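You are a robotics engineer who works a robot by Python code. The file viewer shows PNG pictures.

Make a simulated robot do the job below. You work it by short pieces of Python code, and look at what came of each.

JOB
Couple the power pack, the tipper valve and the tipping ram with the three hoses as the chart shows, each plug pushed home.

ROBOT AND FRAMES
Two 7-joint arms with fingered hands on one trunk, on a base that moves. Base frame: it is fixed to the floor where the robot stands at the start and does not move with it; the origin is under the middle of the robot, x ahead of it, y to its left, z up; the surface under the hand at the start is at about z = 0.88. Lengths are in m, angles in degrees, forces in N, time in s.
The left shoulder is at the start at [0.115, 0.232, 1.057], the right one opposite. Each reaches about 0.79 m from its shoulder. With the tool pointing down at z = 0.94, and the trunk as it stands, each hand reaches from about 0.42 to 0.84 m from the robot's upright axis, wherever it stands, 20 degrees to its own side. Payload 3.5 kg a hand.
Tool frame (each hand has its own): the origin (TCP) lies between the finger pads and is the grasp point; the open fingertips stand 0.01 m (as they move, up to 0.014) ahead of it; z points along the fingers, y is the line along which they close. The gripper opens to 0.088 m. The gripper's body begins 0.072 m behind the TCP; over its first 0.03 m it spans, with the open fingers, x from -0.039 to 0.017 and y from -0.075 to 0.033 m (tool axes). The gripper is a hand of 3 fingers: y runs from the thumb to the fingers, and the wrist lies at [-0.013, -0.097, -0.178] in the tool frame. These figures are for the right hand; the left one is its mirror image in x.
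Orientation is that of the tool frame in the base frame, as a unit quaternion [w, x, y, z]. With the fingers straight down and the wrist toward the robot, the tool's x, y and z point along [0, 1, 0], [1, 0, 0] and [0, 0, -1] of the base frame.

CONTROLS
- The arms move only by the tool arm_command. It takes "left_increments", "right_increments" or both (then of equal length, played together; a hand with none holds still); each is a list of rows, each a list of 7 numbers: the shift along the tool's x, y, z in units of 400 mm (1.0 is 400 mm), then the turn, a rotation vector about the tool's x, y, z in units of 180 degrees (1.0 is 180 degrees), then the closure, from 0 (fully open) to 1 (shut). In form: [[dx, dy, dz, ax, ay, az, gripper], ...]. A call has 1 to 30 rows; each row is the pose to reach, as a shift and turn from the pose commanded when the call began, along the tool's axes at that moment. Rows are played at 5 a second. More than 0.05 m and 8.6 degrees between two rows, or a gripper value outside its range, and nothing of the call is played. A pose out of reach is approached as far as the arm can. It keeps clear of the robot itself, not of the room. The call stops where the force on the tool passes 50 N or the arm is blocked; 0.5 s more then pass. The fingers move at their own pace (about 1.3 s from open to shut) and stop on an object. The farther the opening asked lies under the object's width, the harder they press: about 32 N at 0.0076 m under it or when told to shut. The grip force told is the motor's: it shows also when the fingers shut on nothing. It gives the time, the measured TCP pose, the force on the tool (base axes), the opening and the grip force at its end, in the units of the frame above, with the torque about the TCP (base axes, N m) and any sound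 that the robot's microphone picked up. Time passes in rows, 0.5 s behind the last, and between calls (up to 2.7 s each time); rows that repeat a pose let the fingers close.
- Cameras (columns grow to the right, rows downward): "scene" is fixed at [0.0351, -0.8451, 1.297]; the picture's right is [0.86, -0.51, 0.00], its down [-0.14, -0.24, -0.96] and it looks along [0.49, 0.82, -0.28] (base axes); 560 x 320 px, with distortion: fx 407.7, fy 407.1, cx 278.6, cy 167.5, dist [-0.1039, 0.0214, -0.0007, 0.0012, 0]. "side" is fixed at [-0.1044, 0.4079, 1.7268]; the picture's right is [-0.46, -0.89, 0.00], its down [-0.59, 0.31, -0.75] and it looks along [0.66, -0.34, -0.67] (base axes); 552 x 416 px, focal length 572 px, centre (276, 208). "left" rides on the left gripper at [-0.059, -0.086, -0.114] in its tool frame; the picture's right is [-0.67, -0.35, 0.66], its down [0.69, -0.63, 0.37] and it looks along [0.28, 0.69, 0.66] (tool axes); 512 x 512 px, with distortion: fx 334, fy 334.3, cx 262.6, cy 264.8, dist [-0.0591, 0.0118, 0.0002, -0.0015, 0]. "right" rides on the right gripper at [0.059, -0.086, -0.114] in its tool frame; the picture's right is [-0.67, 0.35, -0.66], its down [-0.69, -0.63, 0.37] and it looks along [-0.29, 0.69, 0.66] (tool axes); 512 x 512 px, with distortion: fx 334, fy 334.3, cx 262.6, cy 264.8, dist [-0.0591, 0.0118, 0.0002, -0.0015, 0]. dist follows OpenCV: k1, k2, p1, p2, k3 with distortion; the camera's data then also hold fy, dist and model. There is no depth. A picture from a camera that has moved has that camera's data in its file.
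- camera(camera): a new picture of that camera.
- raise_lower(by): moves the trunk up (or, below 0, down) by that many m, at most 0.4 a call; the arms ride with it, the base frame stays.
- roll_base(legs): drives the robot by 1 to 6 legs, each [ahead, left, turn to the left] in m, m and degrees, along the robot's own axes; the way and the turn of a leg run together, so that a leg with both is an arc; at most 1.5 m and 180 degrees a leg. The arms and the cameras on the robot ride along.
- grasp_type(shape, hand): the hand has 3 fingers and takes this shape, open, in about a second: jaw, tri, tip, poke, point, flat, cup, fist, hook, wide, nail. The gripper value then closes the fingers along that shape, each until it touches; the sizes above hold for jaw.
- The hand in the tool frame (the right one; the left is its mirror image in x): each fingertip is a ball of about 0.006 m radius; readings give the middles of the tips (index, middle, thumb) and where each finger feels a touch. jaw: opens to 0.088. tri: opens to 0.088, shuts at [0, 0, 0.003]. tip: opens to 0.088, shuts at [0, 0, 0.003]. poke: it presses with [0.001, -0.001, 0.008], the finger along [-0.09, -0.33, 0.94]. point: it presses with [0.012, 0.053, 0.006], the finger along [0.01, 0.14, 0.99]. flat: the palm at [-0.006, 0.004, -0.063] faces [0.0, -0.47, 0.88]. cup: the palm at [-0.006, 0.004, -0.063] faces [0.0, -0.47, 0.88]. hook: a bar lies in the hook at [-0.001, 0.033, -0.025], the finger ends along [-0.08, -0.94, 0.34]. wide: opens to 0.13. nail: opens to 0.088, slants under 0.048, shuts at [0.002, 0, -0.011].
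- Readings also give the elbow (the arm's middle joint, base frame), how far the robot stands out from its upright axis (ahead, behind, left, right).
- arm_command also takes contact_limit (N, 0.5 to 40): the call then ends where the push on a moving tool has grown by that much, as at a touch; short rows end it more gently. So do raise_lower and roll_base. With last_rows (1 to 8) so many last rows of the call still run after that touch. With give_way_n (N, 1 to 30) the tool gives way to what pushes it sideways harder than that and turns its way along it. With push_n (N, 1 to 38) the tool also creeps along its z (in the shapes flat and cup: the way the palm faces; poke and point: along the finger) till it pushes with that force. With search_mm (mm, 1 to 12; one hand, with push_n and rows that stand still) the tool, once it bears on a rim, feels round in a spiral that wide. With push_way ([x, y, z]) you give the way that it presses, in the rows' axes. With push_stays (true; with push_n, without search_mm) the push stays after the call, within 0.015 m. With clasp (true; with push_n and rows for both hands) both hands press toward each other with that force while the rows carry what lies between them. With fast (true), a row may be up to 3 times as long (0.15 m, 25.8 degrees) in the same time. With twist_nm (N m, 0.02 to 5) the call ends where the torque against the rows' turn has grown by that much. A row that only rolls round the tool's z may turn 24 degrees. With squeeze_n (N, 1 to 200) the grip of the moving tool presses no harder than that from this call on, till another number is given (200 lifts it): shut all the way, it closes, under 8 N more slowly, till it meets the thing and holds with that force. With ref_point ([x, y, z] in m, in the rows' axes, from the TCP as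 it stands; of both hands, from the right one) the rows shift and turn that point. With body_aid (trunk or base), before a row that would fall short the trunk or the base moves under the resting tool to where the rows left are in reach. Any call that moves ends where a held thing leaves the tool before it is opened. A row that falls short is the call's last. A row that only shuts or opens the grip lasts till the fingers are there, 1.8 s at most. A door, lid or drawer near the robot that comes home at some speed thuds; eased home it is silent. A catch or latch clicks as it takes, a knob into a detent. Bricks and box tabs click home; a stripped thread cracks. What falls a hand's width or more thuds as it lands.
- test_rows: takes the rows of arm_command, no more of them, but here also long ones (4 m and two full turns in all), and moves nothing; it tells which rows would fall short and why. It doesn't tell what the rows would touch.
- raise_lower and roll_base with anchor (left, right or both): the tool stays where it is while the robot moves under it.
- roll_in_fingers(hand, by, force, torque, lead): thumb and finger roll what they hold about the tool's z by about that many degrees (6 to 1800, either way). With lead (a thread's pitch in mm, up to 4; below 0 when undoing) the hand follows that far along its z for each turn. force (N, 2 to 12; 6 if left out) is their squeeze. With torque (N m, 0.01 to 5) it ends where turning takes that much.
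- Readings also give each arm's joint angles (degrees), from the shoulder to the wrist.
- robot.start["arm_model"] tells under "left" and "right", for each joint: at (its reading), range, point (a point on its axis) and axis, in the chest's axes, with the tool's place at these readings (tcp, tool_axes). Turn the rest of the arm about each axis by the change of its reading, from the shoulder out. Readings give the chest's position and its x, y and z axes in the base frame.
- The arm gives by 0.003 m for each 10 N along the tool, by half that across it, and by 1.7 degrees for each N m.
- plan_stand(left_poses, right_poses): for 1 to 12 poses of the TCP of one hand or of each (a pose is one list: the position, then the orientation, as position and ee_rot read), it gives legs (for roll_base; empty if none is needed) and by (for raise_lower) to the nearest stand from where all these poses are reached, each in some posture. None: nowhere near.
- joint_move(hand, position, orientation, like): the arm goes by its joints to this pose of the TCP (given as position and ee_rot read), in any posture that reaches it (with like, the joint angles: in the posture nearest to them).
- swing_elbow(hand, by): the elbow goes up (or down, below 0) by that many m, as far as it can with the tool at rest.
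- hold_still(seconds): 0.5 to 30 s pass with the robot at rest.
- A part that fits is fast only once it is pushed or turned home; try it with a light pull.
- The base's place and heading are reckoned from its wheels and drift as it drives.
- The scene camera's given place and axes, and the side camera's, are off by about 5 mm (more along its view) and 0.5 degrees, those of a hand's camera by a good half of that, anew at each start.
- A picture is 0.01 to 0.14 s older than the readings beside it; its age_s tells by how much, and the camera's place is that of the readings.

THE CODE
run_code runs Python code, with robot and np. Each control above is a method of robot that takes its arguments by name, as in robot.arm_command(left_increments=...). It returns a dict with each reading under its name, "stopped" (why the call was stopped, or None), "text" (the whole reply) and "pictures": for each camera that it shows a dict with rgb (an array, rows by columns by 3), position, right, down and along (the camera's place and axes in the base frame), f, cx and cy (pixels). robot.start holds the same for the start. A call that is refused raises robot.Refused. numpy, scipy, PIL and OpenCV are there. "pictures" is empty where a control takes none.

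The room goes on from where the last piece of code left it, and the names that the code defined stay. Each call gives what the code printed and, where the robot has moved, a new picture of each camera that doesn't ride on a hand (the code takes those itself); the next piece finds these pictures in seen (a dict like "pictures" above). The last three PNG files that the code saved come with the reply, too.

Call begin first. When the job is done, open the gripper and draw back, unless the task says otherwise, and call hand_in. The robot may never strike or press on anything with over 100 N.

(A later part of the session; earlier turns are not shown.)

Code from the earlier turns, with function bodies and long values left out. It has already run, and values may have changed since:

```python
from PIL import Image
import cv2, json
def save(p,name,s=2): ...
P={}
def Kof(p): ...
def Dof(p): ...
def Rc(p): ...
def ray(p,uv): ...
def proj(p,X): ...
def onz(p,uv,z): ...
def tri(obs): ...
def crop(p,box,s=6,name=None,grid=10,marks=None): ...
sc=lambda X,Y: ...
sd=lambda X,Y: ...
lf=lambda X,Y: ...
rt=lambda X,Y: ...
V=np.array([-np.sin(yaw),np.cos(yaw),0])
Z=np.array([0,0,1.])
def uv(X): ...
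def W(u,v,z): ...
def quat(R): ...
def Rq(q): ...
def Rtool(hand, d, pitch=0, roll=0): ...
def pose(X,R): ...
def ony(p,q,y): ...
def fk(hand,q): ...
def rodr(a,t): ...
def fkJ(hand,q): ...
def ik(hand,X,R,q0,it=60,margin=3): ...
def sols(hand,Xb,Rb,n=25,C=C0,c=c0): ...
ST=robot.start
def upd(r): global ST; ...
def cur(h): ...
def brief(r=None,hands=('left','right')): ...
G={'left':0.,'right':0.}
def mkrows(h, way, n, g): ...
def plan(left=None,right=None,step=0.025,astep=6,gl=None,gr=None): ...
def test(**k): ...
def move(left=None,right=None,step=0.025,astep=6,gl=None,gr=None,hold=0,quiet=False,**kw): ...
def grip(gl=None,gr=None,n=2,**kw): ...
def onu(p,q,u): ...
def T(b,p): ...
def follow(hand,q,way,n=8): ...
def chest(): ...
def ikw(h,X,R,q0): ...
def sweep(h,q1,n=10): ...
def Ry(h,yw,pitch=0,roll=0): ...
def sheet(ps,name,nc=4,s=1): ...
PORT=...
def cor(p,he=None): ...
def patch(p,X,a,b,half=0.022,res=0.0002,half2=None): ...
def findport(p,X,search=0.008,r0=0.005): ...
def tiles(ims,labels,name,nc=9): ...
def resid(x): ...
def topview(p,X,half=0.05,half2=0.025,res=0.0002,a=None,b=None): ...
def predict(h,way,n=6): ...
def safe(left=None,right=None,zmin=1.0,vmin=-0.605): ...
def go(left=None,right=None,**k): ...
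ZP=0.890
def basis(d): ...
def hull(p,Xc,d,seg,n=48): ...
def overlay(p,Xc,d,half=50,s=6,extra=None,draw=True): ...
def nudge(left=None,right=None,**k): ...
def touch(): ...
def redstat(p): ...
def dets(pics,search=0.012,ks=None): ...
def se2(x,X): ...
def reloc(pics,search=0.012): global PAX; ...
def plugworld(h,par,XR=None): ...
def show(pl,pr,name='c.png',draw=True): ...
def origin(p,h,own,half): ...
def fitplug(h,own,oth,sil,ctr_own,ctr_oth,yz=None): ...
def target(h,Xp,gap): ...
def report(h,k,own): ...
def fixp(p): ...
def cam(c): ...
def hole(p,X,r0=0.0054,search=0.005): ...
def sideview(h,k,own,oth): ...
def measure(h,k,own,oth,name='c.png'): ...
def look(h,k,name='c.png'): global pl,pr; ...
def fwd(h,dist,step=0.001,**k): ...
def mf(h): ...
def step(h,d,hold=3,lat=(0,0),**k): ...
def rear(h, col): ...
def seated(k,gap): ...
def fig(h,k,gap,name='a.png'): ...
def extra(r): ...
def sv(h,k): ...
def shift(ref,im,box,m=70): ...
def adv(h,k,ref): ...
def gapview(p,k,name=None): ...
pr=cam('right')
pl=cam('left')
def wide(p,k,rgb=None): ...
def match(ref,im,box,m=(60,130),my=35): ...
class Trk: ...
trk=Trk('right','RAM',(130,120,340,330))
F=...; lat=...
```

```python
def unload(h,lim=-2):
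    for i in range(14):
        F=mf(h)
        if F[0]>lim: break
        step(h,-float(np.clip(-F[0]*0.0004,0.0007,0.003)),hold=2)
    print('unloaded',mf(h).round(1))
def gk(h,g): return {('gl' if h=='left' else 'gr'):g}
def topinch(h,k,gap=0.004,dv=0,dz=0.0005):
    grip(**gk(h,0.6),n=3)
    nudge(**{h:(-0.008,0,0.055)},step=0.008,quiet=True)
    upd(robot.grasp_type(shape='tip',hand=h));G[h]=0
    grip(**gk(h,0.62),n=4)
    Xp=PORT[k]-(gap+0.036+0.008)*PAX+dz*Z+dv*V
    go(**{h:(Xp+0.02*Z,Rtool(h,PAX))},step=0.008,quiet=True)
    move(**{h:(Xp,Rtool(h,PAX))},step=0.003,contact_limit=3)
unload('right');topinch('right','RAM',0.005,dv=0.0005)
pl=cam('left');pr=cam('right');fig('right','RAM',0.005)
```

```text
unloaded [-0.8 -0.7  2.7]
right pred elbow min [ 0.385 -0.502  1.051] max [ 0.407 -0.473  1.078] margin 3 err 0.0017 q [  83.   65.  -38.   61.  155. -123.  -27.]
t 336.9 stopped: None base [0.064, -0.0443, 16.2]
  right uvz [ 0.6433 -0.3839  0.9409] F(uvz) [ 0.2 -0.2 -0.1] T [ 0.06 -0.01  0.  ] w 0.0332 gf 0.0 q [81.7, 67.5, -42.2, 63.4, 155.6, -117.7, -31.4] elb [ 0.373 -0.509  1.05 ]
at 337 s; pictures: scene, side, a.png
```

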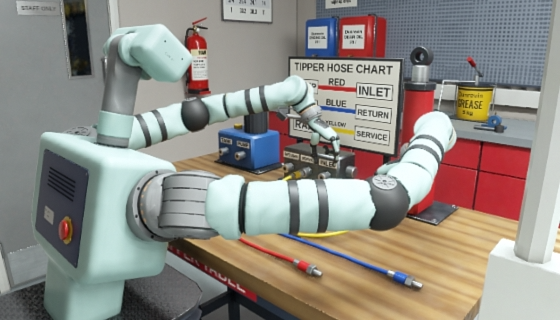

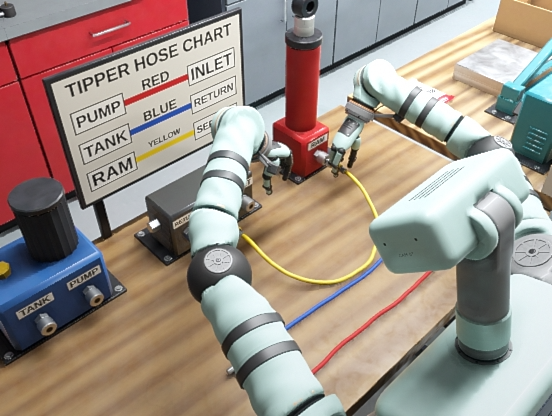

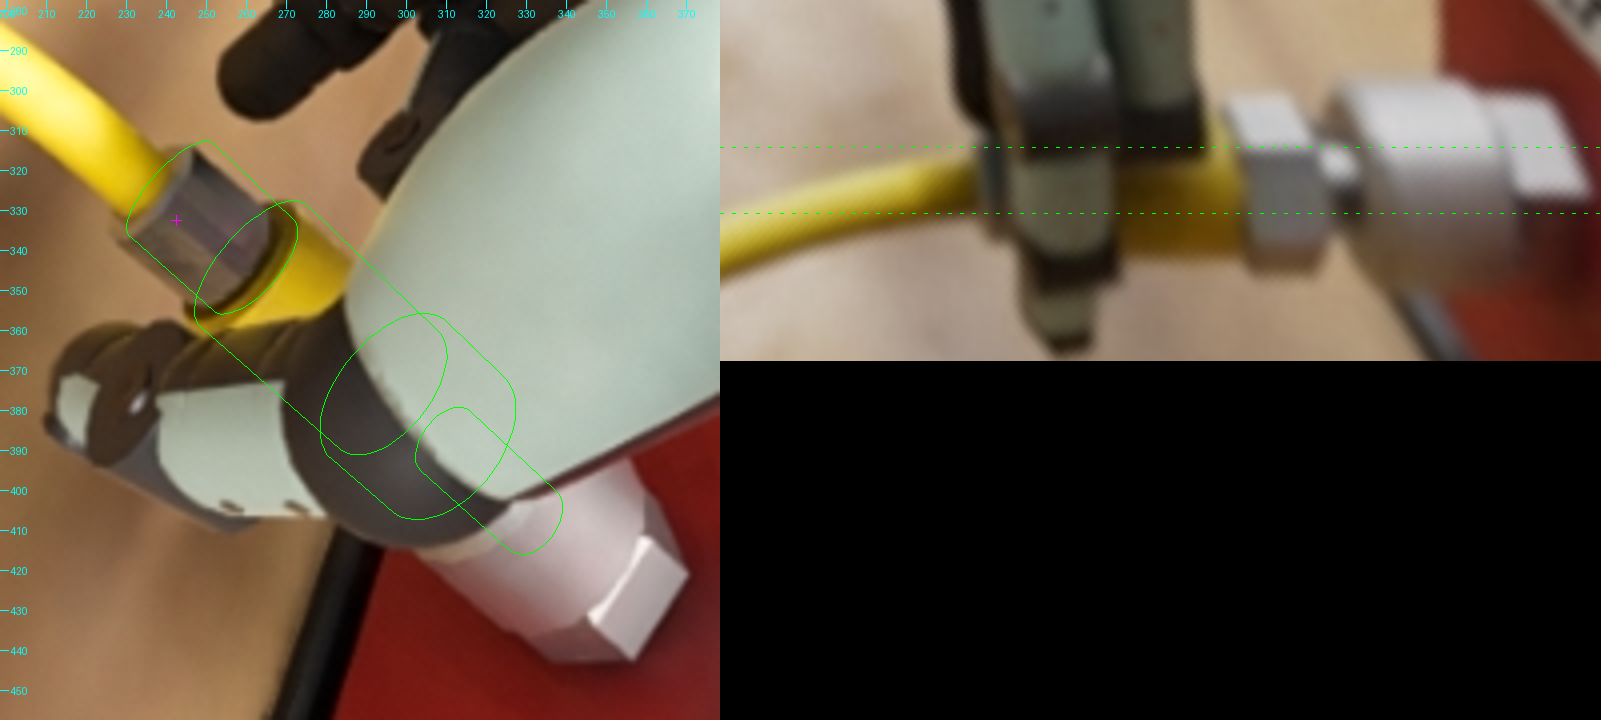

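```python
nudge(right=(0.001,0,0.0012),quiet=True)
grip(gr=1,n=4,squeeze_n=14);touch();print(mf('right'))
trk=Trk('right','RAM',(590,100,760,340),(880,80,1180,260))
lat=(0,0)
for i in range(24):
    F,s=step('right',0.001,hold=2,lat=lat);A=trk()
    print(i,F.round(1),A,extra(ST),ST['right_gripper_width'],ST['right_touch'])
    lat=(np.clip(F[1]*0.0003,-0.0006,0.0006),np.clip((F[2]+0.3)*0.0003,-0.0006,0.0006))
    if F[0]<-34 or extra(ST) or ST['right_gripper_width']>0.012: break
trk.save('a.png')
```

```text
left w 0.0402 gf 0.1 tips [[0.0001, 0.0259, 0.003], [0.0065, -0.0034, -0.0387], [-0.0004, -0.0267, 0.0014]] touch None
right w 0.0087 gf 6.0 tips [[0.001, 0.0075, 0.003], [-0.0073, -0.0034, -0.0463], [-0.0008, -0.0117, 0.002]] touch [[0.001, 0.0038, 0.0038], None, [-0.0014, -0.0075, 0.0036]]
[0.3836 0.0649 0.81  ]
0 [-2.3  1.4  3.6] [0. 0.] [] 0.0096 [[0.0009, 0.005, 0.0043], None, [-0.0003, -0.0073, 0.0041]]
1 [-3.5  0.4  2.3] [0. 0.] [] 0.0097 [[0.0011, 0.0042, 0.0042], None, [0.0004, -0.0067, 0.0045]]
2 [-5.1  1.6  2. ] [0.2 0. ] [] 0.0103 [[0.0006, 0.0047, 0.0044], None, [0.0002, -0.007, 0.0031]]
3 [-6.7  1.7  1.3] [0.2 0. ] [] 0.0102 [[-0.0002, 0.0047, 0.0031], None, [0.0001, -0.0073, 0.0033]]
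4 [-7.8  0.2  0.9] [0.5 0.1] [] 0.0099 [[-0.0002, 0.0057, 0.0032], None, [-0.0011, -0.0077, 0.0026]]
5 [-9.4  0.2  1. ] [0.7 0.2] [] 0.0095 [[-0.0003, 0.0051, 0.0028], None, [-0.0013, -0.008, 0.0018]]
6 [-11.4   0.5   1.3] [ 0.6 -0.1] [] 0.0087 [[-0.0001, 0.0052, 0.0039], None, [-0.0015, -0.0078, 0.0027]]
7 [-15.    1.3   0.5] [ 0.8 -0.2] [] 0.0087 [[0.0005, 0.0061, 0.005], None, [-0.0004, -0.0087, 0.0034]]
8 [-16.4   0.7   0.4] [ 0.9 -0.1] [] 0.0087 [[-0.0003, 0.0064, 0.0055], None, [-0.0019, -0.0094, 0.0014]]
9 [-18.6   0.8   0.8] [1.7 0.1] [] 0.0068 [[0.0005, 0.0064, 0.0063], None, [-0.0017, -0.0103, 0.0054]]
10 [-24.4   3.4  -0.8] [ 2.1 -0.4] [] 0.0071 [[-0.0018, 0.0065, 0.0072], None, [-0.0029, -0.0099, 0.0062]]
11 [-25.2   3.6  -0.3] [ 2.3 -0.2] [] 0.0071 [[-0.0017, 0.0057, 0.0074], None, [-0.0018, -0.0099, 0.006]]
12 [-26.5   2.3  -0.2] [ 2.4 -0.2] [] 0.0069 [[-0.001, 0.0061, 0.0066], None, [-0.0019, -0.0094, 0.0062]]
13 [-28.5   1.6   0. ] [ 2.5 -0.2] [] 0.0069 [[0.0, 0.0059, 0.0065], None, [-0.0012, -0.0101, 0.0057]]
14 [-29.2   1.7   0. ] [ 2.5 -0.2] [] 0.007 [[-0.0004, 0.0059, 0.007], None, [-0.0013, -0.0102, 0.0061]]
15 [-33.3   0.9   0.1] [ 2.7 -0.2] [] 0.007 [[-0.0007, 0.0059, 0.007], None, [-0.0004, -0.0097, 0.0063]]
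16 [-34.    1.    1.2] [2.9 0.1] [] 0.007 [[-0.0006, 0.0065, 0.0075], None, [0.0002, -0.0103, 0.0055]]
17 [-27.1  -0.9   0.7] [5.7 0.1] ['heard: snap'] 0.0074 [[0.0001, 0.0051, 0.0059], None, [0.0001, -0.0102, 0.0058]]
at 353 s; pictures: scene, side, a.png
```

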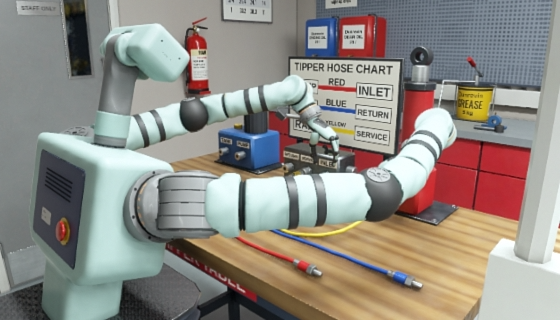

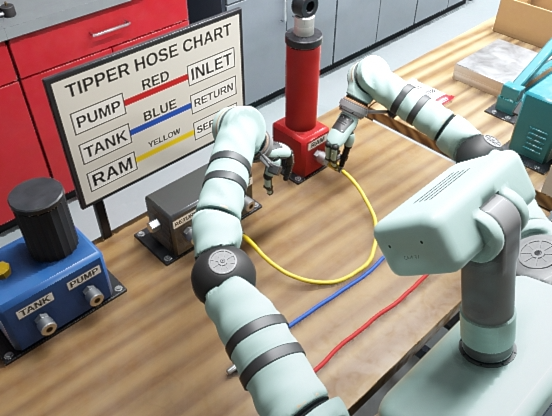

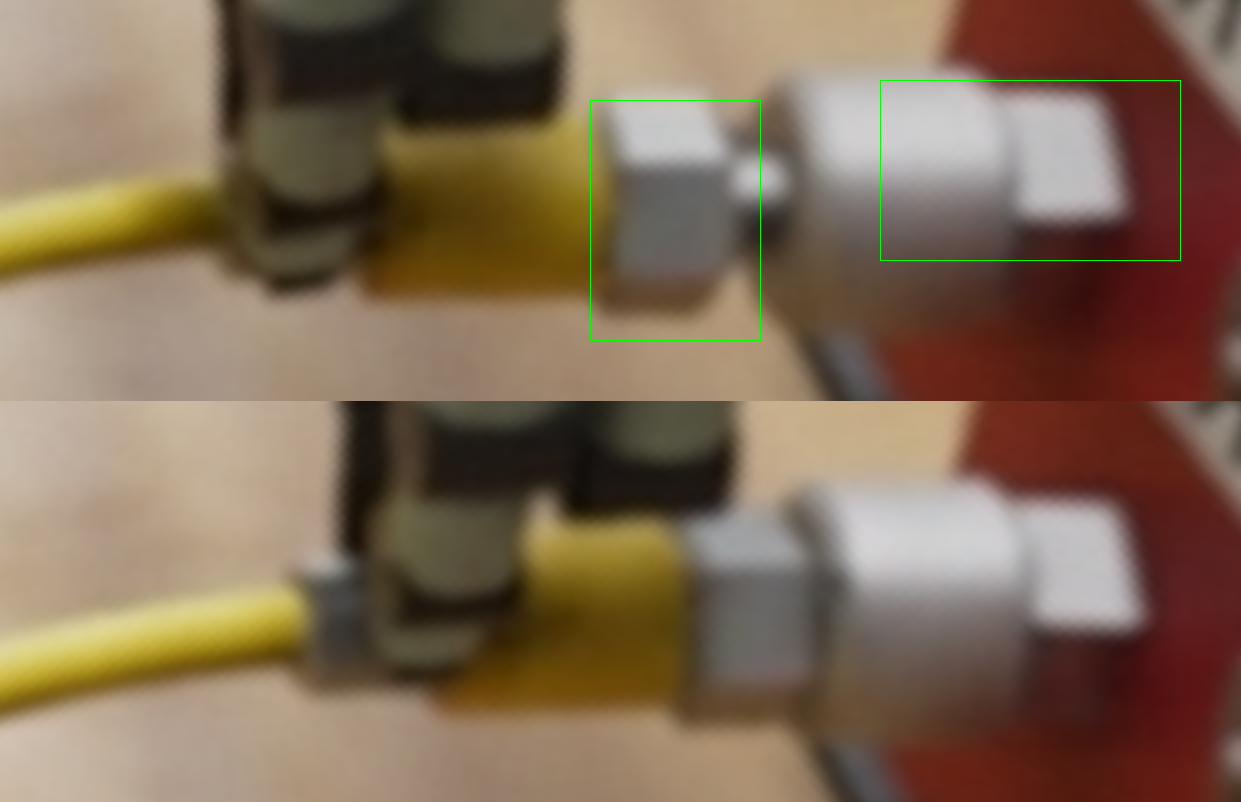

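```python
unload('right');grip(gr=0.58,n=3)
nudge(right=(-0.012,0,0.045),step=0.008,quiet=True)
pl=cam('left');pr=cam('right');tiles([gapview(pl,'RAM'),gapview(pr,'RAM')],['by left','own'],'a.png',1)
grip(gl=0.62,n=2)
k='SERVICE';Xp=PORT[k]-(0.004+0.036+0.008)*PAX+0.0012*Z-0.0012*V
go(left=[(Xp+0.055*Z,Rtool('left',PAX)),(Xp+0.02*Z,Rtool('left',PAX))],step=0.01)
go(right=(W(0.645,-0.30,0.99),Ry('right',75)),step=0.012)
move(left=(Xp,Rtool('left',PAX)),step=0.003,contact_limit=3)
grip(gl=1,n=4,squeeze_n=14);touch();print(mf('left'))
trk=Trk('left','SERVICE',(590,100,760,340),(880,80,1180,260));trk();trk.save('b.png')
```

```text
unloaded [-1.1 -2.2  3.5]
left pred elbow min [0.458 0.127 1.088] max [0.462 0.214 1.119] margin 23 err 0.0003 q [105.  37. -64.  65. 138. -85. -15.]
t 362.7 stopped: None base [0.064, -0.0443, 16.2]
  left uvz [ 0.6472 -0.0827  0.96  ] F(uvz) [0.3 0.2 0.9] T [-0.02 -0.02 -0.01] w 0.0337 gf 0.0 q [105.7, 37.7, -65.0, 67.4, 137.7, -83.6, -15.1] elb [0.457 0.225 1.088]
right pred elbow min [ 0.383 -0.504  1.066] max [ 0.385 -0.502  1.072] margin 6 err 0.0 q [  87.   67.  -44.   77.  143. -101.  -11.]
t 365.1 stopped: None base [0.064, -0.0443, 16.2]
  right uvz [ 0.6459 -0.2991  0.9889] F(uvz) [ 0.8 -0.1  0.1] T [0.   0.   0.03] w 0.0381 gf 0.0 q [86.6, 67.4, -42.7, 78.4, 143.0, -101.2, -10.7] elb [ 0.381 -0.503  1.067]
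t 366.7 stopped: None base [0.064, -0.0442, 16.2]
  left uvz [ 0.6463 -0.0863  0.9448] F(uvz) [ 0.3 -0.1 -1.1] T [-0.    0.02  0.01] w 0.0337 gf 0.0 q [104.4, 36.6, -66.4, 66.7, 137.0, -82.1, -16.3] elb [0.459 0.22  1.087]
left w 0.0073 gf 14.0 tips [[-0.0016, 0.0058, 0.0039], [0.0074, -0.0029, -0.0466], [0.0001, -0.0114, 0.0018]] touch [[-0.0015, 0.0026, 0.0036], None, [-0.0005, -0.0076, 0.0033]]
right w 0.0381 gf 0.0 tips [[-0.0004, 0.0251, 0.0038], [-0.0073, -0.0026, -0.0401], [0.0007, -0.0252, 0.0023]] touch None
[ 0.1728 -0.0505  0.68  ]
at 369 s; pictures: scene, side, a.png, b.png
```

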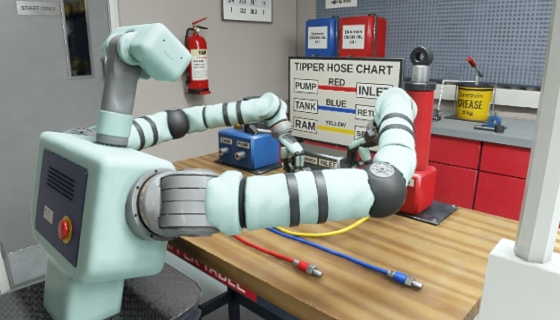

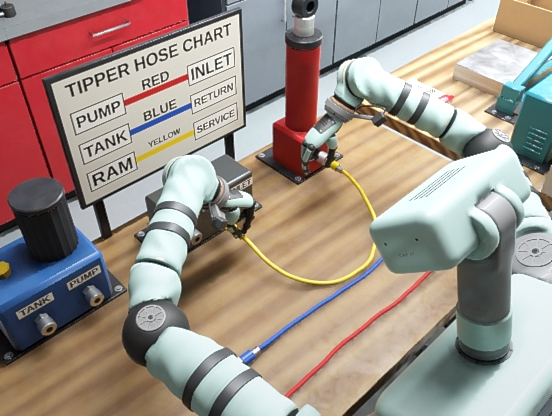

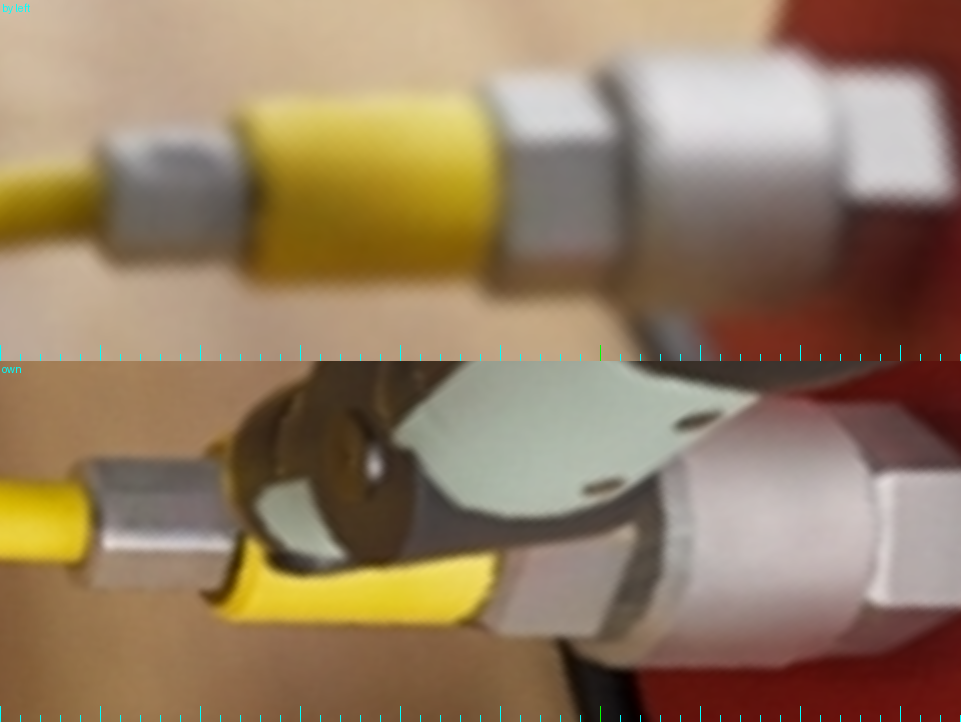

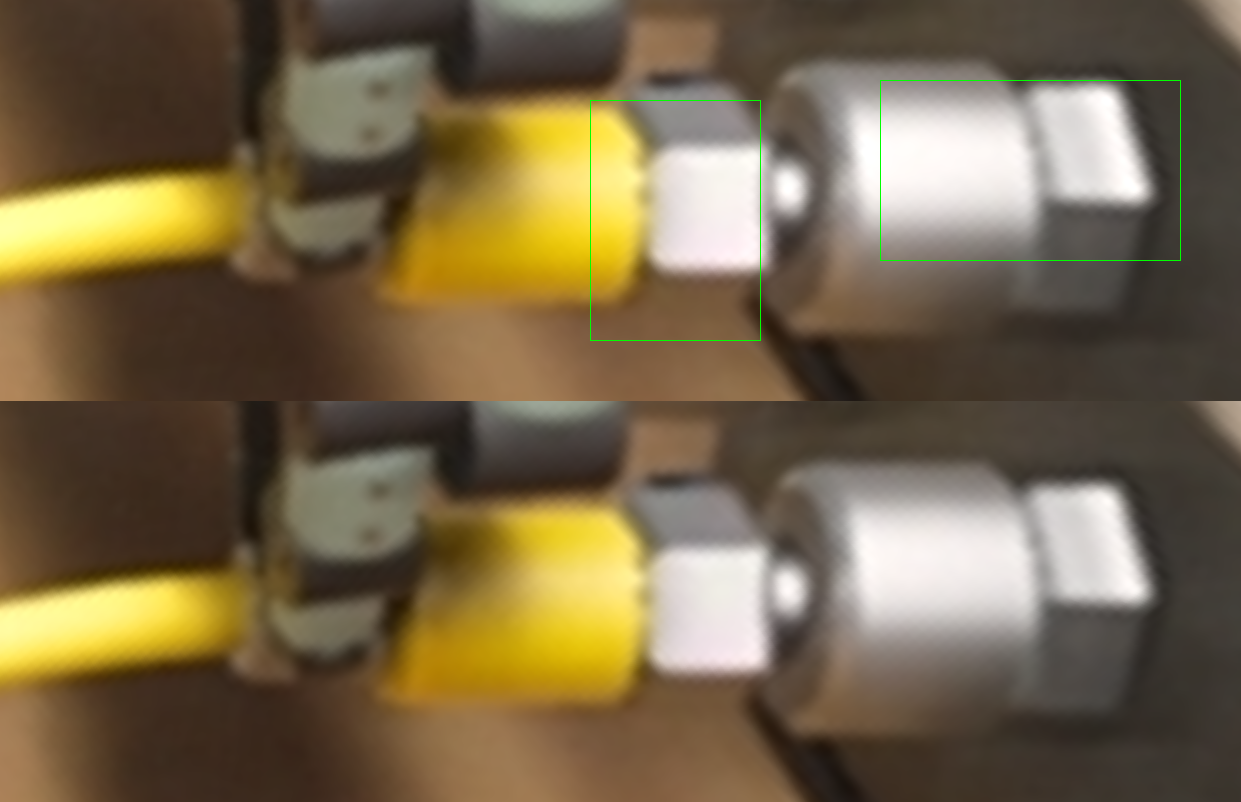

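```python
def home(h,trk=None,fmax=44):
    lat=(0,0);F=mf(h)
    for i in range(34):
        F,s=step(h,0.002 if F[0]>-24 else 0.001,hold=2,lat=lat);A=trk() if trk else None;ex_=extra(ST)
        t=ST.get(h+'_touch')
        print(i,F.round(1),A,ex_,ST[h+'_gripper_width'],t)
        lat=(np.clip(F[1]*0.0003,-0.0006,0.0006),np.clip((F[2]+0.3)*0.0003,-0.0006,0.0006))
        if F[0]<-fmax or ex_ or ST['stopped'] or ST[h+'_gripper_width']>0.013 or not t: break
        if max(abs(x[2]) for x in t if x)>0.0085: print('riding off');break
    return ex_
step('left',0,lat=(0,-0.0006),hold=1)
home('left',trk);trk.save('b.png')
```

```text
0 [-2.4  0.4  2.2] [0.  0.1] [] 0.0069 [[-0.0027, 0.0026, 0.004], None, [-0.0009, -0.0069, 0.0041]]
1 [-3.1 -0.2  5.7] [-0.1  0.4] [] 0.004 [[0.0007, 0.0011, 0.0054], None, [0.0011, -0.007, 0.0057]]
2 [-6.5 -1.4  5.7] [-0.1  0.5] [] 0.0036 [[0.0001, 0.0012, 0.0055], None, [0.0017, -0.0075, 0.0053]]
3 [-9.4  1.1  4.9] [0.  0.4] [] 0.0069 [[0.0011, 0.0019, 0.0039], None, [0.0002, -0.0079, 0.0057]]
4 [-14.7   0.7   3.2] [0.2 0.4] [] 0.007 [[0.0005, 0.0034, 0.0041], None, [-0.0003, -0.0083, 0.0049]]
5 [-21.7  -1.2   2.4] [0.5 0.2] [] 0.0071 [[0.0011, 0.0019, 0.0063], None, [-0.0002, -0.0084, 0.0043]]
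6 [-25.2  -1.1   1.7] [1.  0.2] [] 0.0071 [[0.0007, 0.0022, 0.0062], None, [-0.0005, -0.0086, 0.004]]
7 [-27.2  -0.6   1.8] [1.3 0.1] [] 0.0071 [[0.0013, 0.0009, 0.0068], None, [-0.0001, -0.0087, 0.0051]]
8 [-31.    0.7   1.5] [ 1.8 -0.5] [] 0.0071 [[0.0004, 0.0027, 0.0069], None, [-0.0007, -0.0098, 0.0049]]
9 [-30.9   0.6   1.8] [ 1.8 -0.5] [] 0.0071 [[0.0, 0.0011, 0.0074], None, [-0.0014, -0.0087, 0.0049]]
10 [-25.3   0.    1.3] [ 5.4 -0.3] ['heard: snap'] 0.0071 [[0.0007, 0.0006, 0.0065], None, [-0.0008, -0.009, 0.0042]]
at 379 s; pictures: scene, side, b.png
```

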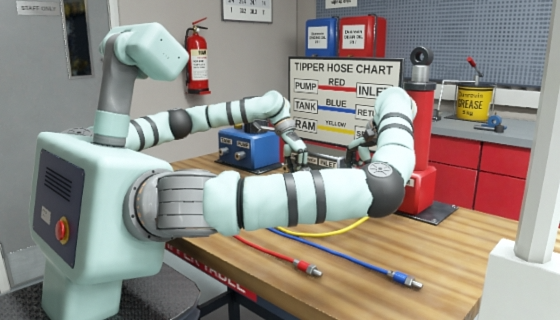

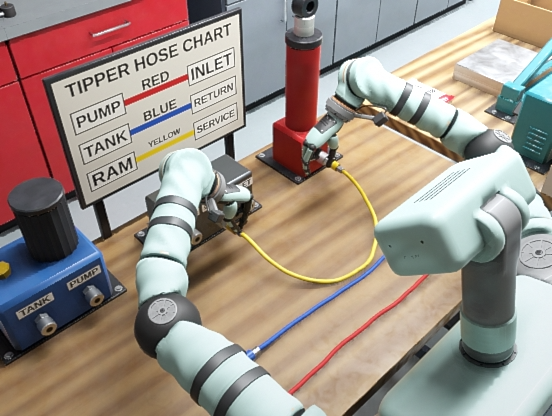

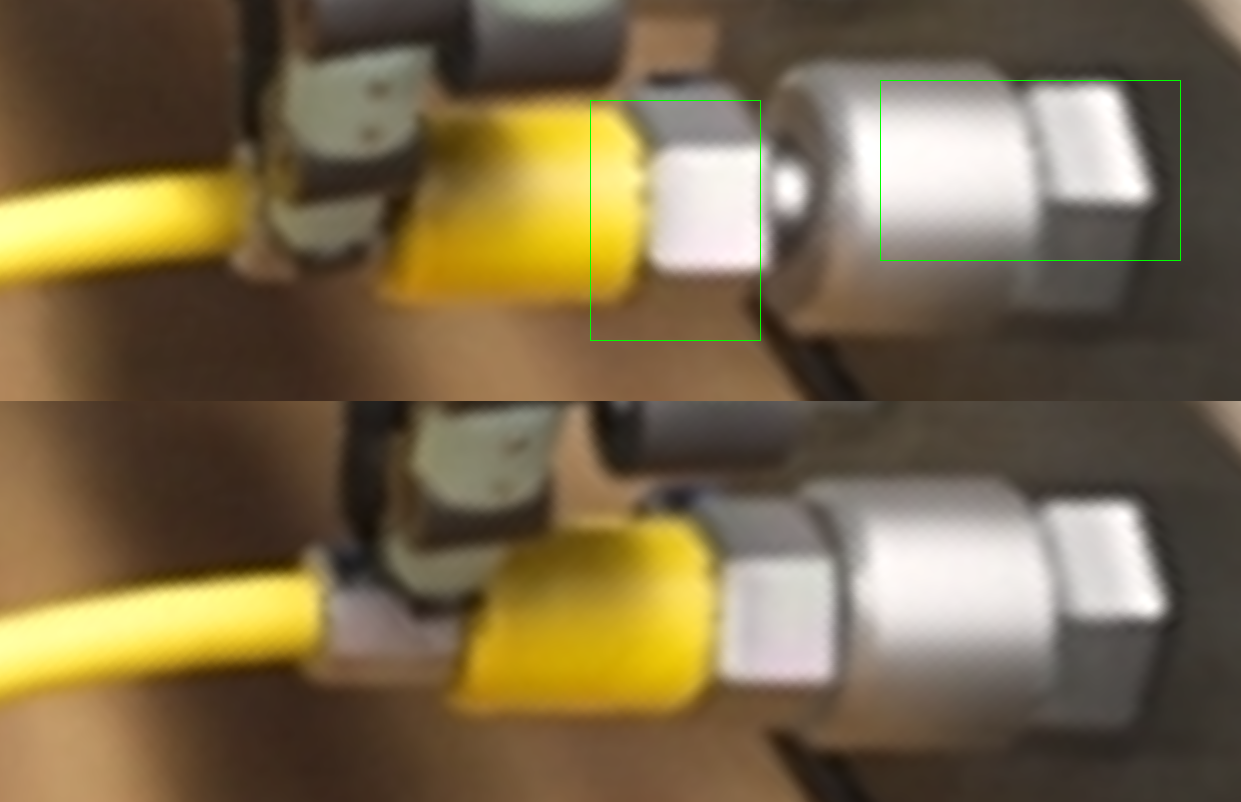

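```python
unload('left');grip(gl=0.58,n=3)
nudge(left=(-0.012,0,0.05),step=0.008,quiet=True)
pr=cam('right');Image.fromarray(gapview(pr,'SERVICE')).save('a.png')
go(left=(W(0.58,0.06,1.01),Ry('left',20)),right=(W(0.58,-0.36,1.01),Ry('right',20)),astep=6)
for h in ['left','right']: upd(robot.grasp_type(shape='jaw',hand=h));G[h]=0
r=upd(robot.roll_base(legs=[[-0.11,0,0]]));brief()
go(left=(W(0.43,0.105,0.97),Ry('left',0)),right=(W(0.42,-0.55,0.97),Ry('right',0)),gl=0.5,gr=0.5,hold=3)
pl=cam('left');pr=cam('right');sheet([pl,pr],'b.png',2,1.5)
tiles([topview(pl,W(0.45,0.074,ZP)),topview(pr,W(0.436,-0.538,ZP))],['bL','bR'],'c.png',2)
```

```text
unloaded [-1.3  0.6  3.5]
left pred elbow min [0.36  0.253 1.12 ] max [0.447 0.36  1.188] margin 28 err 0.0001 q [123.  74. -85. 116. 106. -75.  76.]
right pred elbow min [ 0.27  -0.573  1.071] max [ 0.365 -0.521  1.119] margin 26 err 0.0 q [ 83.  94. -46. 112. 116. -80.  47.]
t 390.3 stopped: None base [0.064, -0.0443, 16.2]
  left uvz [0.5799 0.0607 1.009 ] F(uvz) [1.8 0.4 1. ] T [0.01 0.01 0.04] w 0.0368 gf 0.0 q [125.5, 73.8, -87.1, 117.0, 106.4, -74.8, 76.8] elb [0.358 0.361 1.193]
  right uvz [ 0.5796 -0.3593  1.0078] F(uvz) [ 0.3  0.4 -0.5] T [ 0.    0.01 -0.03] w 0.0381 gf 0.0 q [82.3, 95.6, -44.1, 113.3, 116.7, -80.2, 46.7] elb [ 0.264 -0.575  1.117]
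t 393.8 stopped: None base [-0.0423, -0.0763, 15.8]
  left uvz [0.4675 0.0598 1.0095] F(uvz) [-0.4  0.1  0. ] T [-0.05  0.01  0.01] w 0.0866 gf 0.0 q [125.5, 73.8, -87.1, 117.1, 106.5, -74.8, 76.7] elb [0.246 0.362 1.192]
  right uvz [ 0.467  -0.3593  1.0111] F(uvz) [ 0.2  0.4 -0.1] T [0.02 0.03 0.01] w 0.0862 gf 0.0 q [82.3, 95.7, -44.1, 113.3, 116.7, -80.2, 46.7] elb [ 0.153 -0.57   1.118]
left pred elbow min [0.225 0.365 1.191] max [0.242 0.38  1.192] margin 14 err 0.0 q [127.  79. -95. 130. 100. -84. 107.]
right pred elbow min [ 0.037 -0.582  1.124] max [ 0.128 -0.572  1.172] margin 25 err 0.0 q [ 67. 122. -55. 107. 122. -54.  24.]
t 396.3 stopped: None base [-0.042, -0.0763, 15.8]
  left uvz [0.4346 0.1053 0.9719] F(uvz) [-0.8  0.4 -0.2] T [-0.01 -0.03 -0.01] w 0.0438 gf 0.0 q [127.6, 79.5, -93.8, 130.5, 100.4, -84.9, 107.3] elb [0.225 0.383 1.192]
  right uvz [ 0.4224 -0.5488  0.9716] F(uvz) [0.2 0.4 0. ] T [ 0.01 -0.03  0.04] w 0.0435 gf 0.0 q [66.6, 122.6, -55.1, 107.1, 123.4, -53.5, 23.6] elb [ 0.036 -0.572  1.177]
at 396 s; pictures: scene, side, a.png, b.png, c.png
```

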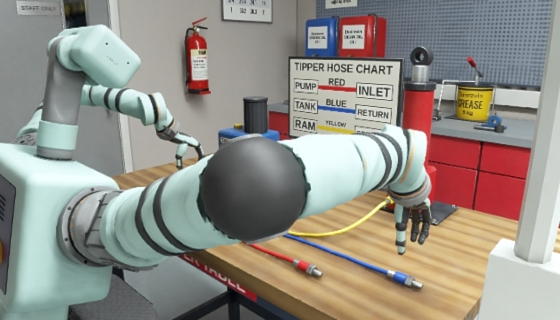

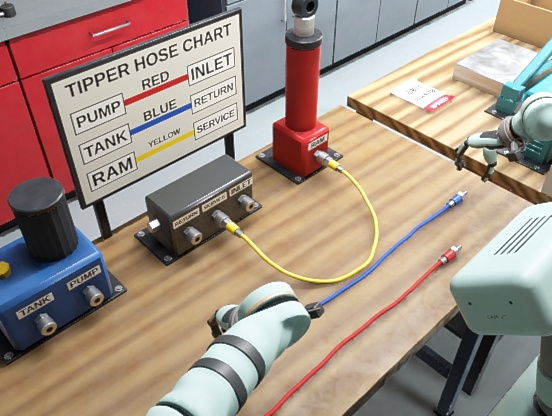

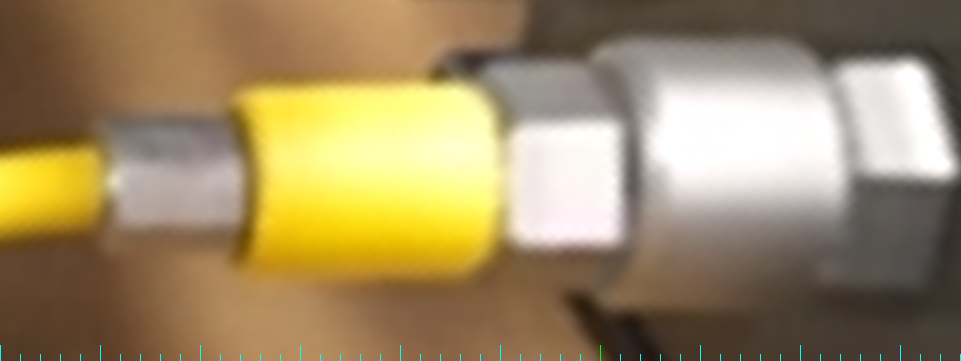

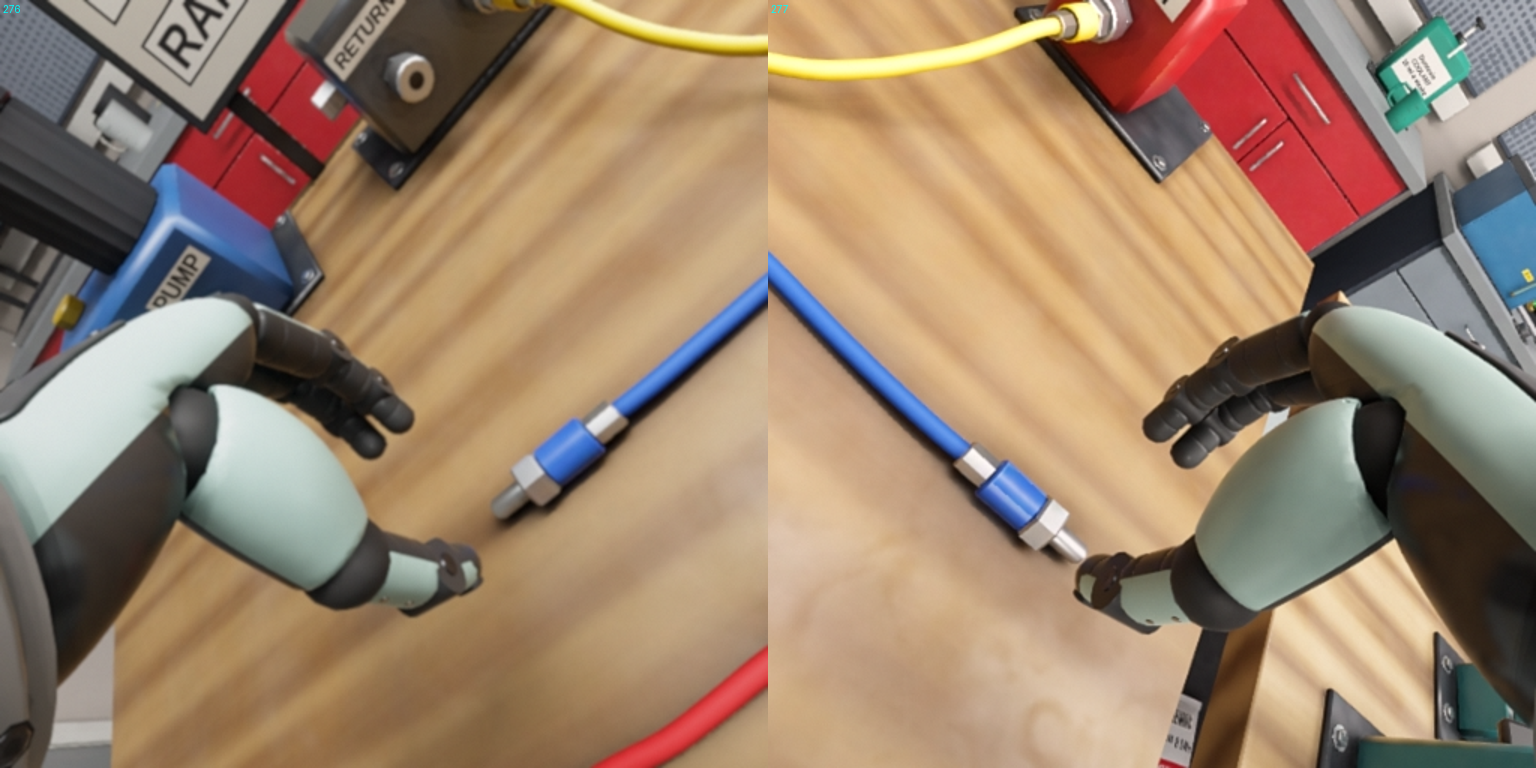

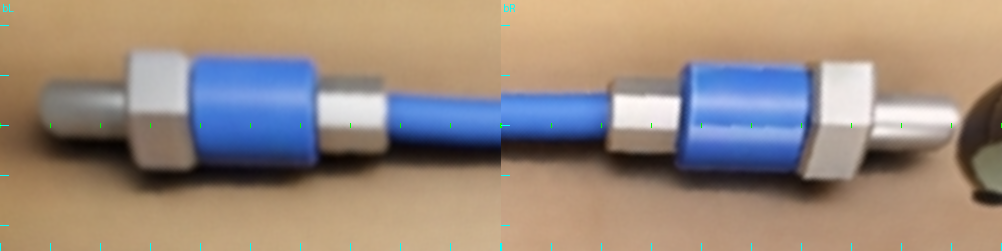

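```python
gL=W(0.4526+0.001,0.0732-0.002,0);gR=W(0.4376+0.001,-0.537+0.002,0);RL=Ry('left',1.4);RR=Ry('right',-1.5)
go(left=[(gL+0.93*Z,RL),(gL+0.906*Z,RL)],right=[(gR+0.93*Z,RR),(gR+0.906*Z,RR)],step=0.012,hold=2)
move(left=(gL+0.8925*Z,RL),right=(gR+0.8925*Z,RR),step=0.002,contact_limit=2.5)
pl=cam('left');pr=cam('right')
tiles([overlay(pl,W(0.4526,0.0732,ZP),V,60,5,pl['X']),overlay(pr,W(0.4376,-0.537,ZP),-V,60,5,pr['X'])],['L','R'],'c.png',2)
grip(gl=1,gr=1,n=4,squeeze_n=11);touch()
nudge(left=(-0.01,-0.003,0.04),right=(-0.003,0.003,0.04),step=0.008,hold=2);touch()
pl=cam('left');pr=cam('right');sheet([pl,pr],'a.png',2,1.5)
```

```text
left pred elbow min [0.234 0.349 1.164] max [0.274 0.376 1.189] margin 15 err 0.0002 q [119.  69. -96. 126.  87. -81. 114.]
right pred elbow min [ 0.043 -0.58   1.153] max [ 0.065 -0.573  1.171] margin 26 err 0.0002 q [ 61. 116. -57. 110. 107. -45.  34.]
t 398.6 stopped: None base [-0.042, -0.0763, 15.8]
  left uvz [0.4531 0.0711 0.9034] F(uvz) [-0.6  0.1 -0.1] T [-0.   -0.01  0.01] w 0.0438 gf 0.1 q [118.9, 69.2, -96.0, 127.6, 86.9, -81.5, 114.8] elb [0.271 0.348 1.164]
  right uvz [ 0.4385 -0.5356  0.9034] F(uvz) [-0.6 -0.1  0.4] T [ 0.02 -0.01  0.01] w 0.0435 gf 0.1 q [60.6, 116.7, -56.8, 109.9, 107.0, -44.1, 33.3] elb [ 0.061 -0.574  1.159]
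t 400.2 stopped: None base [-0.042, -0.0763, 15.8]
  left uvz [0.451  0.07   0.8925] F(uvz) [-0.2 -0.5 -0.6] T [0.05 0.04 0.01] w 0.0438 gf 0.1 q [117.5, 68.5, -96.4, 127.7, 84.8, -81.3, 115.9] elb [0.277 0.347 1.158]
  right uvz [ 0.439  -0.5355  0.8919] F(uvz) [ 0.9  0.1 -0.2] T [-0.02  0.01 -0.03] w 0.0435 gf 0.2 q [59.6, 116.2, -57.5, 110.4, 104.7, -42.2, 34.1] elb [ 0.062 -0.581  1.158]
left w 0.0132 gf 10.7 tips [[-0.0056, 0.0115, 0.0041], [0.0091, 0.0124, 0.0025], [-0.0001, -0.0147, 0.0029]] touch [[-0.0058, 0.0079, 0.004], [0.0102, 0.0074, 0.0023], [0.0004, -0.0109, 0.0028]]
right w 0.0118 gf 11.0 tips [[0.0038, 0.0101, 0.0041], [-0.0094, 0.011, 0.0032], [-0.0002, -0.0158, 0.0029]] touch [[0.0044, 0.0058, 0.0043], [-0.009, 0.0073, 0.0029], [0.0002, -0.0137, 0.003]]
t 404.5 stopped: None base [-0.042, -0.0763, 15.8]
  left uvz [0.4422 0.0682 0.9334] F(uvz) [ 0.1 -0.9 -1.1] T [0.   0.01 0.03] w 0.0131 gf 11.5 q [122.9, 70.3, -94.7, 128.2, 93.6, -83.8, 113.7] elb [0.26  0.354 1.179]
  right uvz [ 0.4345 -0.5325  0.9307] F(uvz) [ 0.6  1.3 -1.2] T [-0.01  0.01 -0.01] w 0.0117 gf 10.8 q [66.1, 118.3, -57.8, 110.5, 111.1, -49.3, 33.5] elb [ 0.054 -0.575  1.164]
left w 0.0131 gf 11.5 tips [[-0.0056, 0.0115, 0.0041], [0.0091, 0.0124, 0.0025], [-0.0001, -0.0147, 0.0029]] touch [[-0.0066, 0.0083, 0.0041], [0.0103, 0.0081, 0.0037], [0.0, -0.0109, 0.0029]]
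right w 0.0117 gf 10.8 tips [[0.0038, 0.0101, 0.0041], [-0.0094, 0.011, 0.0032], [-0.0006, -0.0157, 0.0027]] touch [[0.004, 0.0063, 0.0039], [-0.0092, 0.0071, 0.0028], [-0.0003, -0.0129, 0.0027]]
at 404 s; pictures: scene, side, c.png, a.png
```

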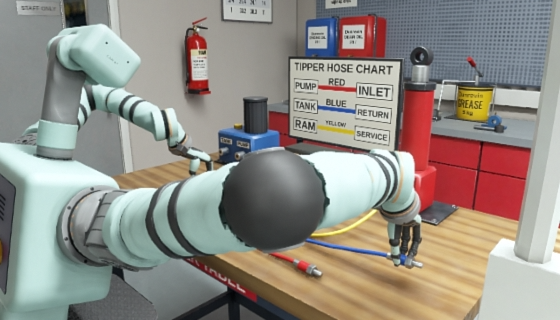

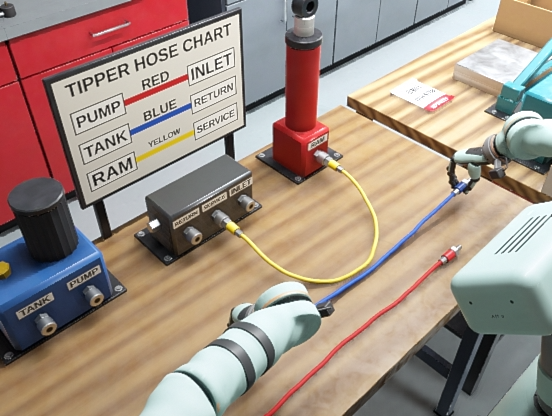

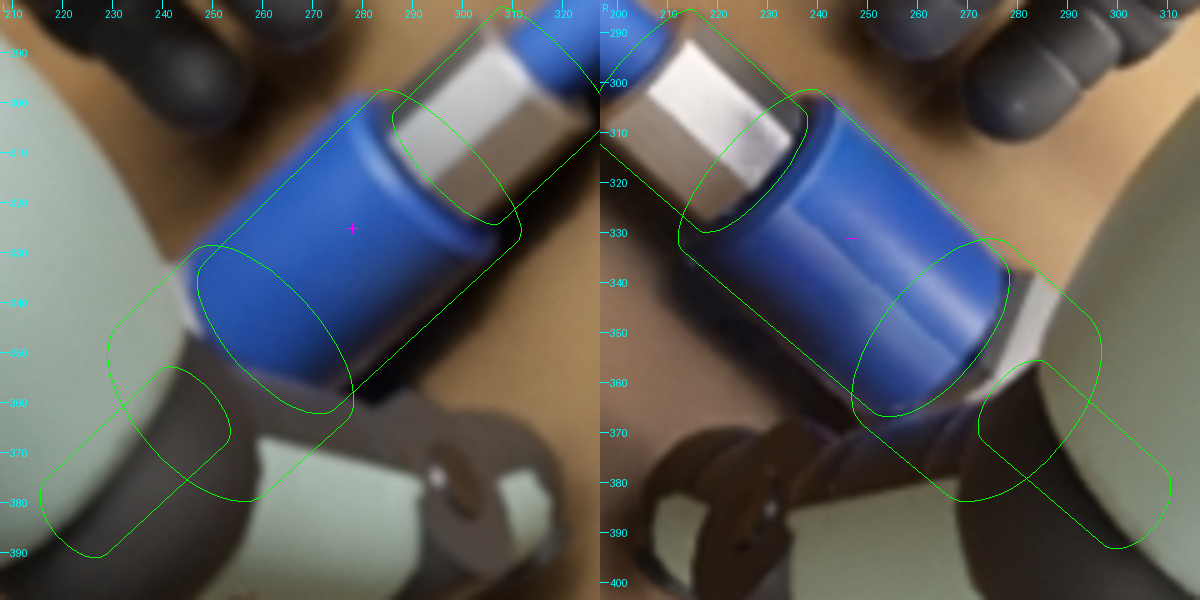

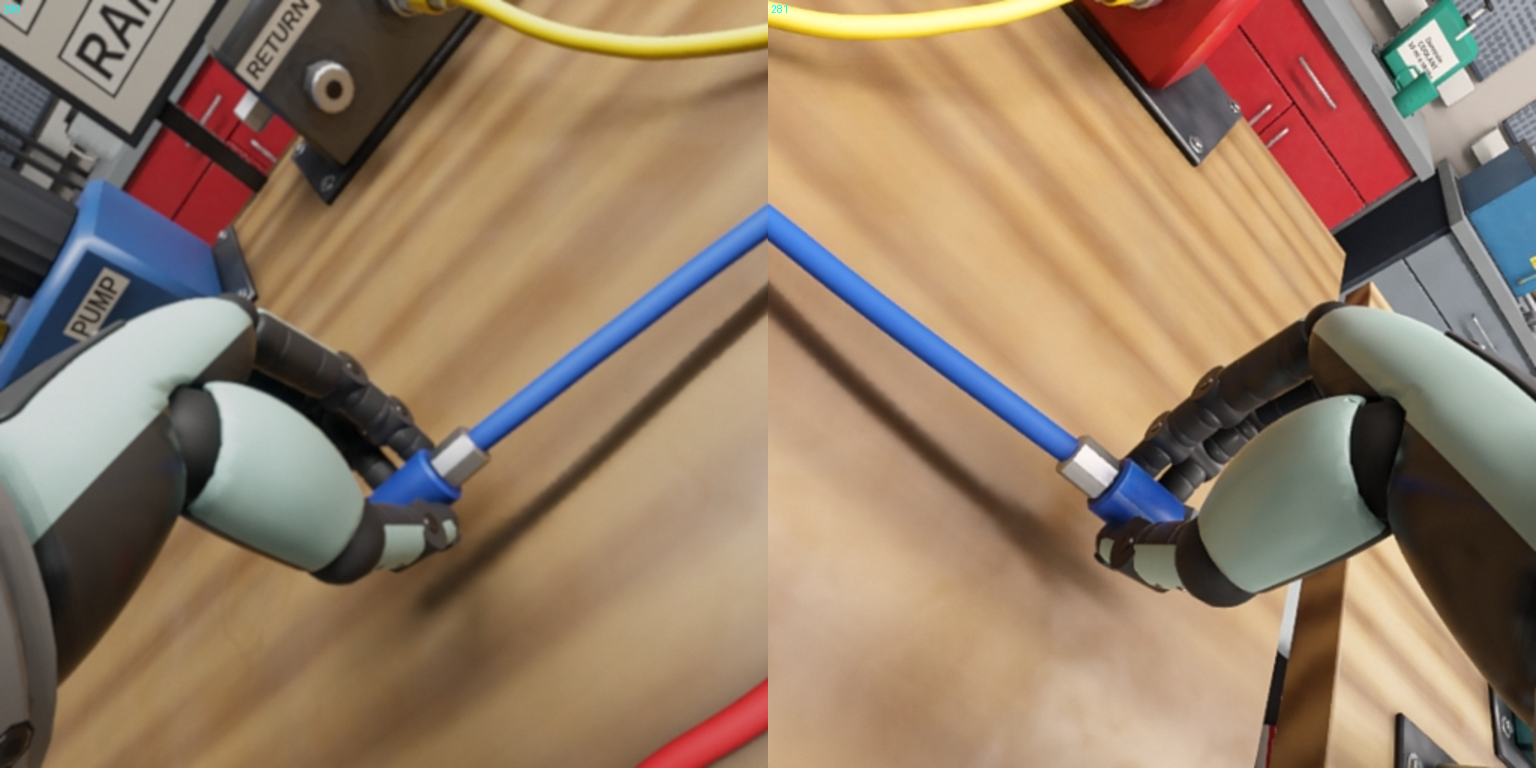

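```python
ps=P['scene'];print([uv(onu(ps,(122,300),u)).round(3) for u in (0.28,0.31,0.34)])
go(left=[(W(0.44,0.068,0.99),Ry('left',0)),(W(0.45,0.22,1.04),Ry('left',20))],right=[(W(0.435,-0.53,0.99),Ry('right',0)),(W(0.45,-0.33,1.04),Ry('right',20))],step=0.015,astep=4,hold=2);touch()
r=upd(robot.roll_base(legs=[[0,0.16,0.3]]));brief()
```

```text
[array([0.28 , 0.331, 0.512]), array([0.31 , 0.403, 0.463]), array([0.34 , 0.474, 0.414])]
left pred elbow min [0.14  0.35  1.168] max [0.262 0.439 1.206] margin 16 err 0.0002 q [122. 100. -85. 116. 121. -75.  47.]
right pred elbow min [ 0.053 -0.582  1.119] max [ 0.173 -0.566  1.165] margin 28 err 0.0002 q [ 86.  92. -40. 116. 120. -90.  57.]
t 409.2 stopped: None base [-0.042, -0.0763, 15.8]
  left uvz [0.4504 0.22   1.0392] F(uvz) [-0.8 -0.6 -1.3] T [ 0.03 -0.02 -0.01] w 0.0131 gf 11.2 q [120.9, 100.0, -82.8, 116.9, 120.7, -76.1, 47.9] elb [0.137 0.44  1.166]
  right uvz [ 0.453  -0.3303  1.0425] F(uvz) [ 0.6  0.1 -1.6] T [-0.01 -0.02 -0.02] w 0.0115 gf 11.1 q [86.1, 91.7, -39.3, 115.5, 120.4, -91.7, 57.8] elb [ 0.172 -0.562  1.117]
left w 0.0131 gf 11.2 tips [[-0.0056, 0.0115, 0.0041], [0.0102, 0.0125, 0.0033], [-0.0001, -0.0147, 0.0029]] touch [[-0.0057, 0.008, 0.0039], [0.0094, 0.008, 0.0026], [0.0005, -0.0102, 0.0037]]
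right w 0.0115 gf 11.1 tips [[0.0038, 0.0101, 0.0041], [-0.0094, 0.011, 0.0032], [0.0, -0.0161, 0.003]] touch [[0.004, 0.0072, 0.0046], [-0.0088, 0.0075, 0.0028], [-0.0005, -0.0125, 0.0028]]
t 411.1 stopped: None base [-0.0884, 0.0806, 16.7]
  left uvz [0.4459 0.3915 1.0376] F(uvz) [-0.4 -1.3 -0.4] T [ 0.02 -0.02 -0.01] w 0.0131 gf 11.4 q [120.8, 100.0, -82.7, 116.9, 120.8, -75.9, 47.9] elb [0.133 0.61  1.167]
  right uvz [ 0.4542 -0.1569  1.0436] F(uvz) [-0.5 -0.1 -0.9] T [-0.04 -0.01  0.01] w 0.0115 gf 11.4 q [85.9, 91.9, -39.1, 115.3, 120.8, -91.4, 57.0] elb [ 0.177 -0.399  1.119]
at 411 s; pictures: scene, side
```

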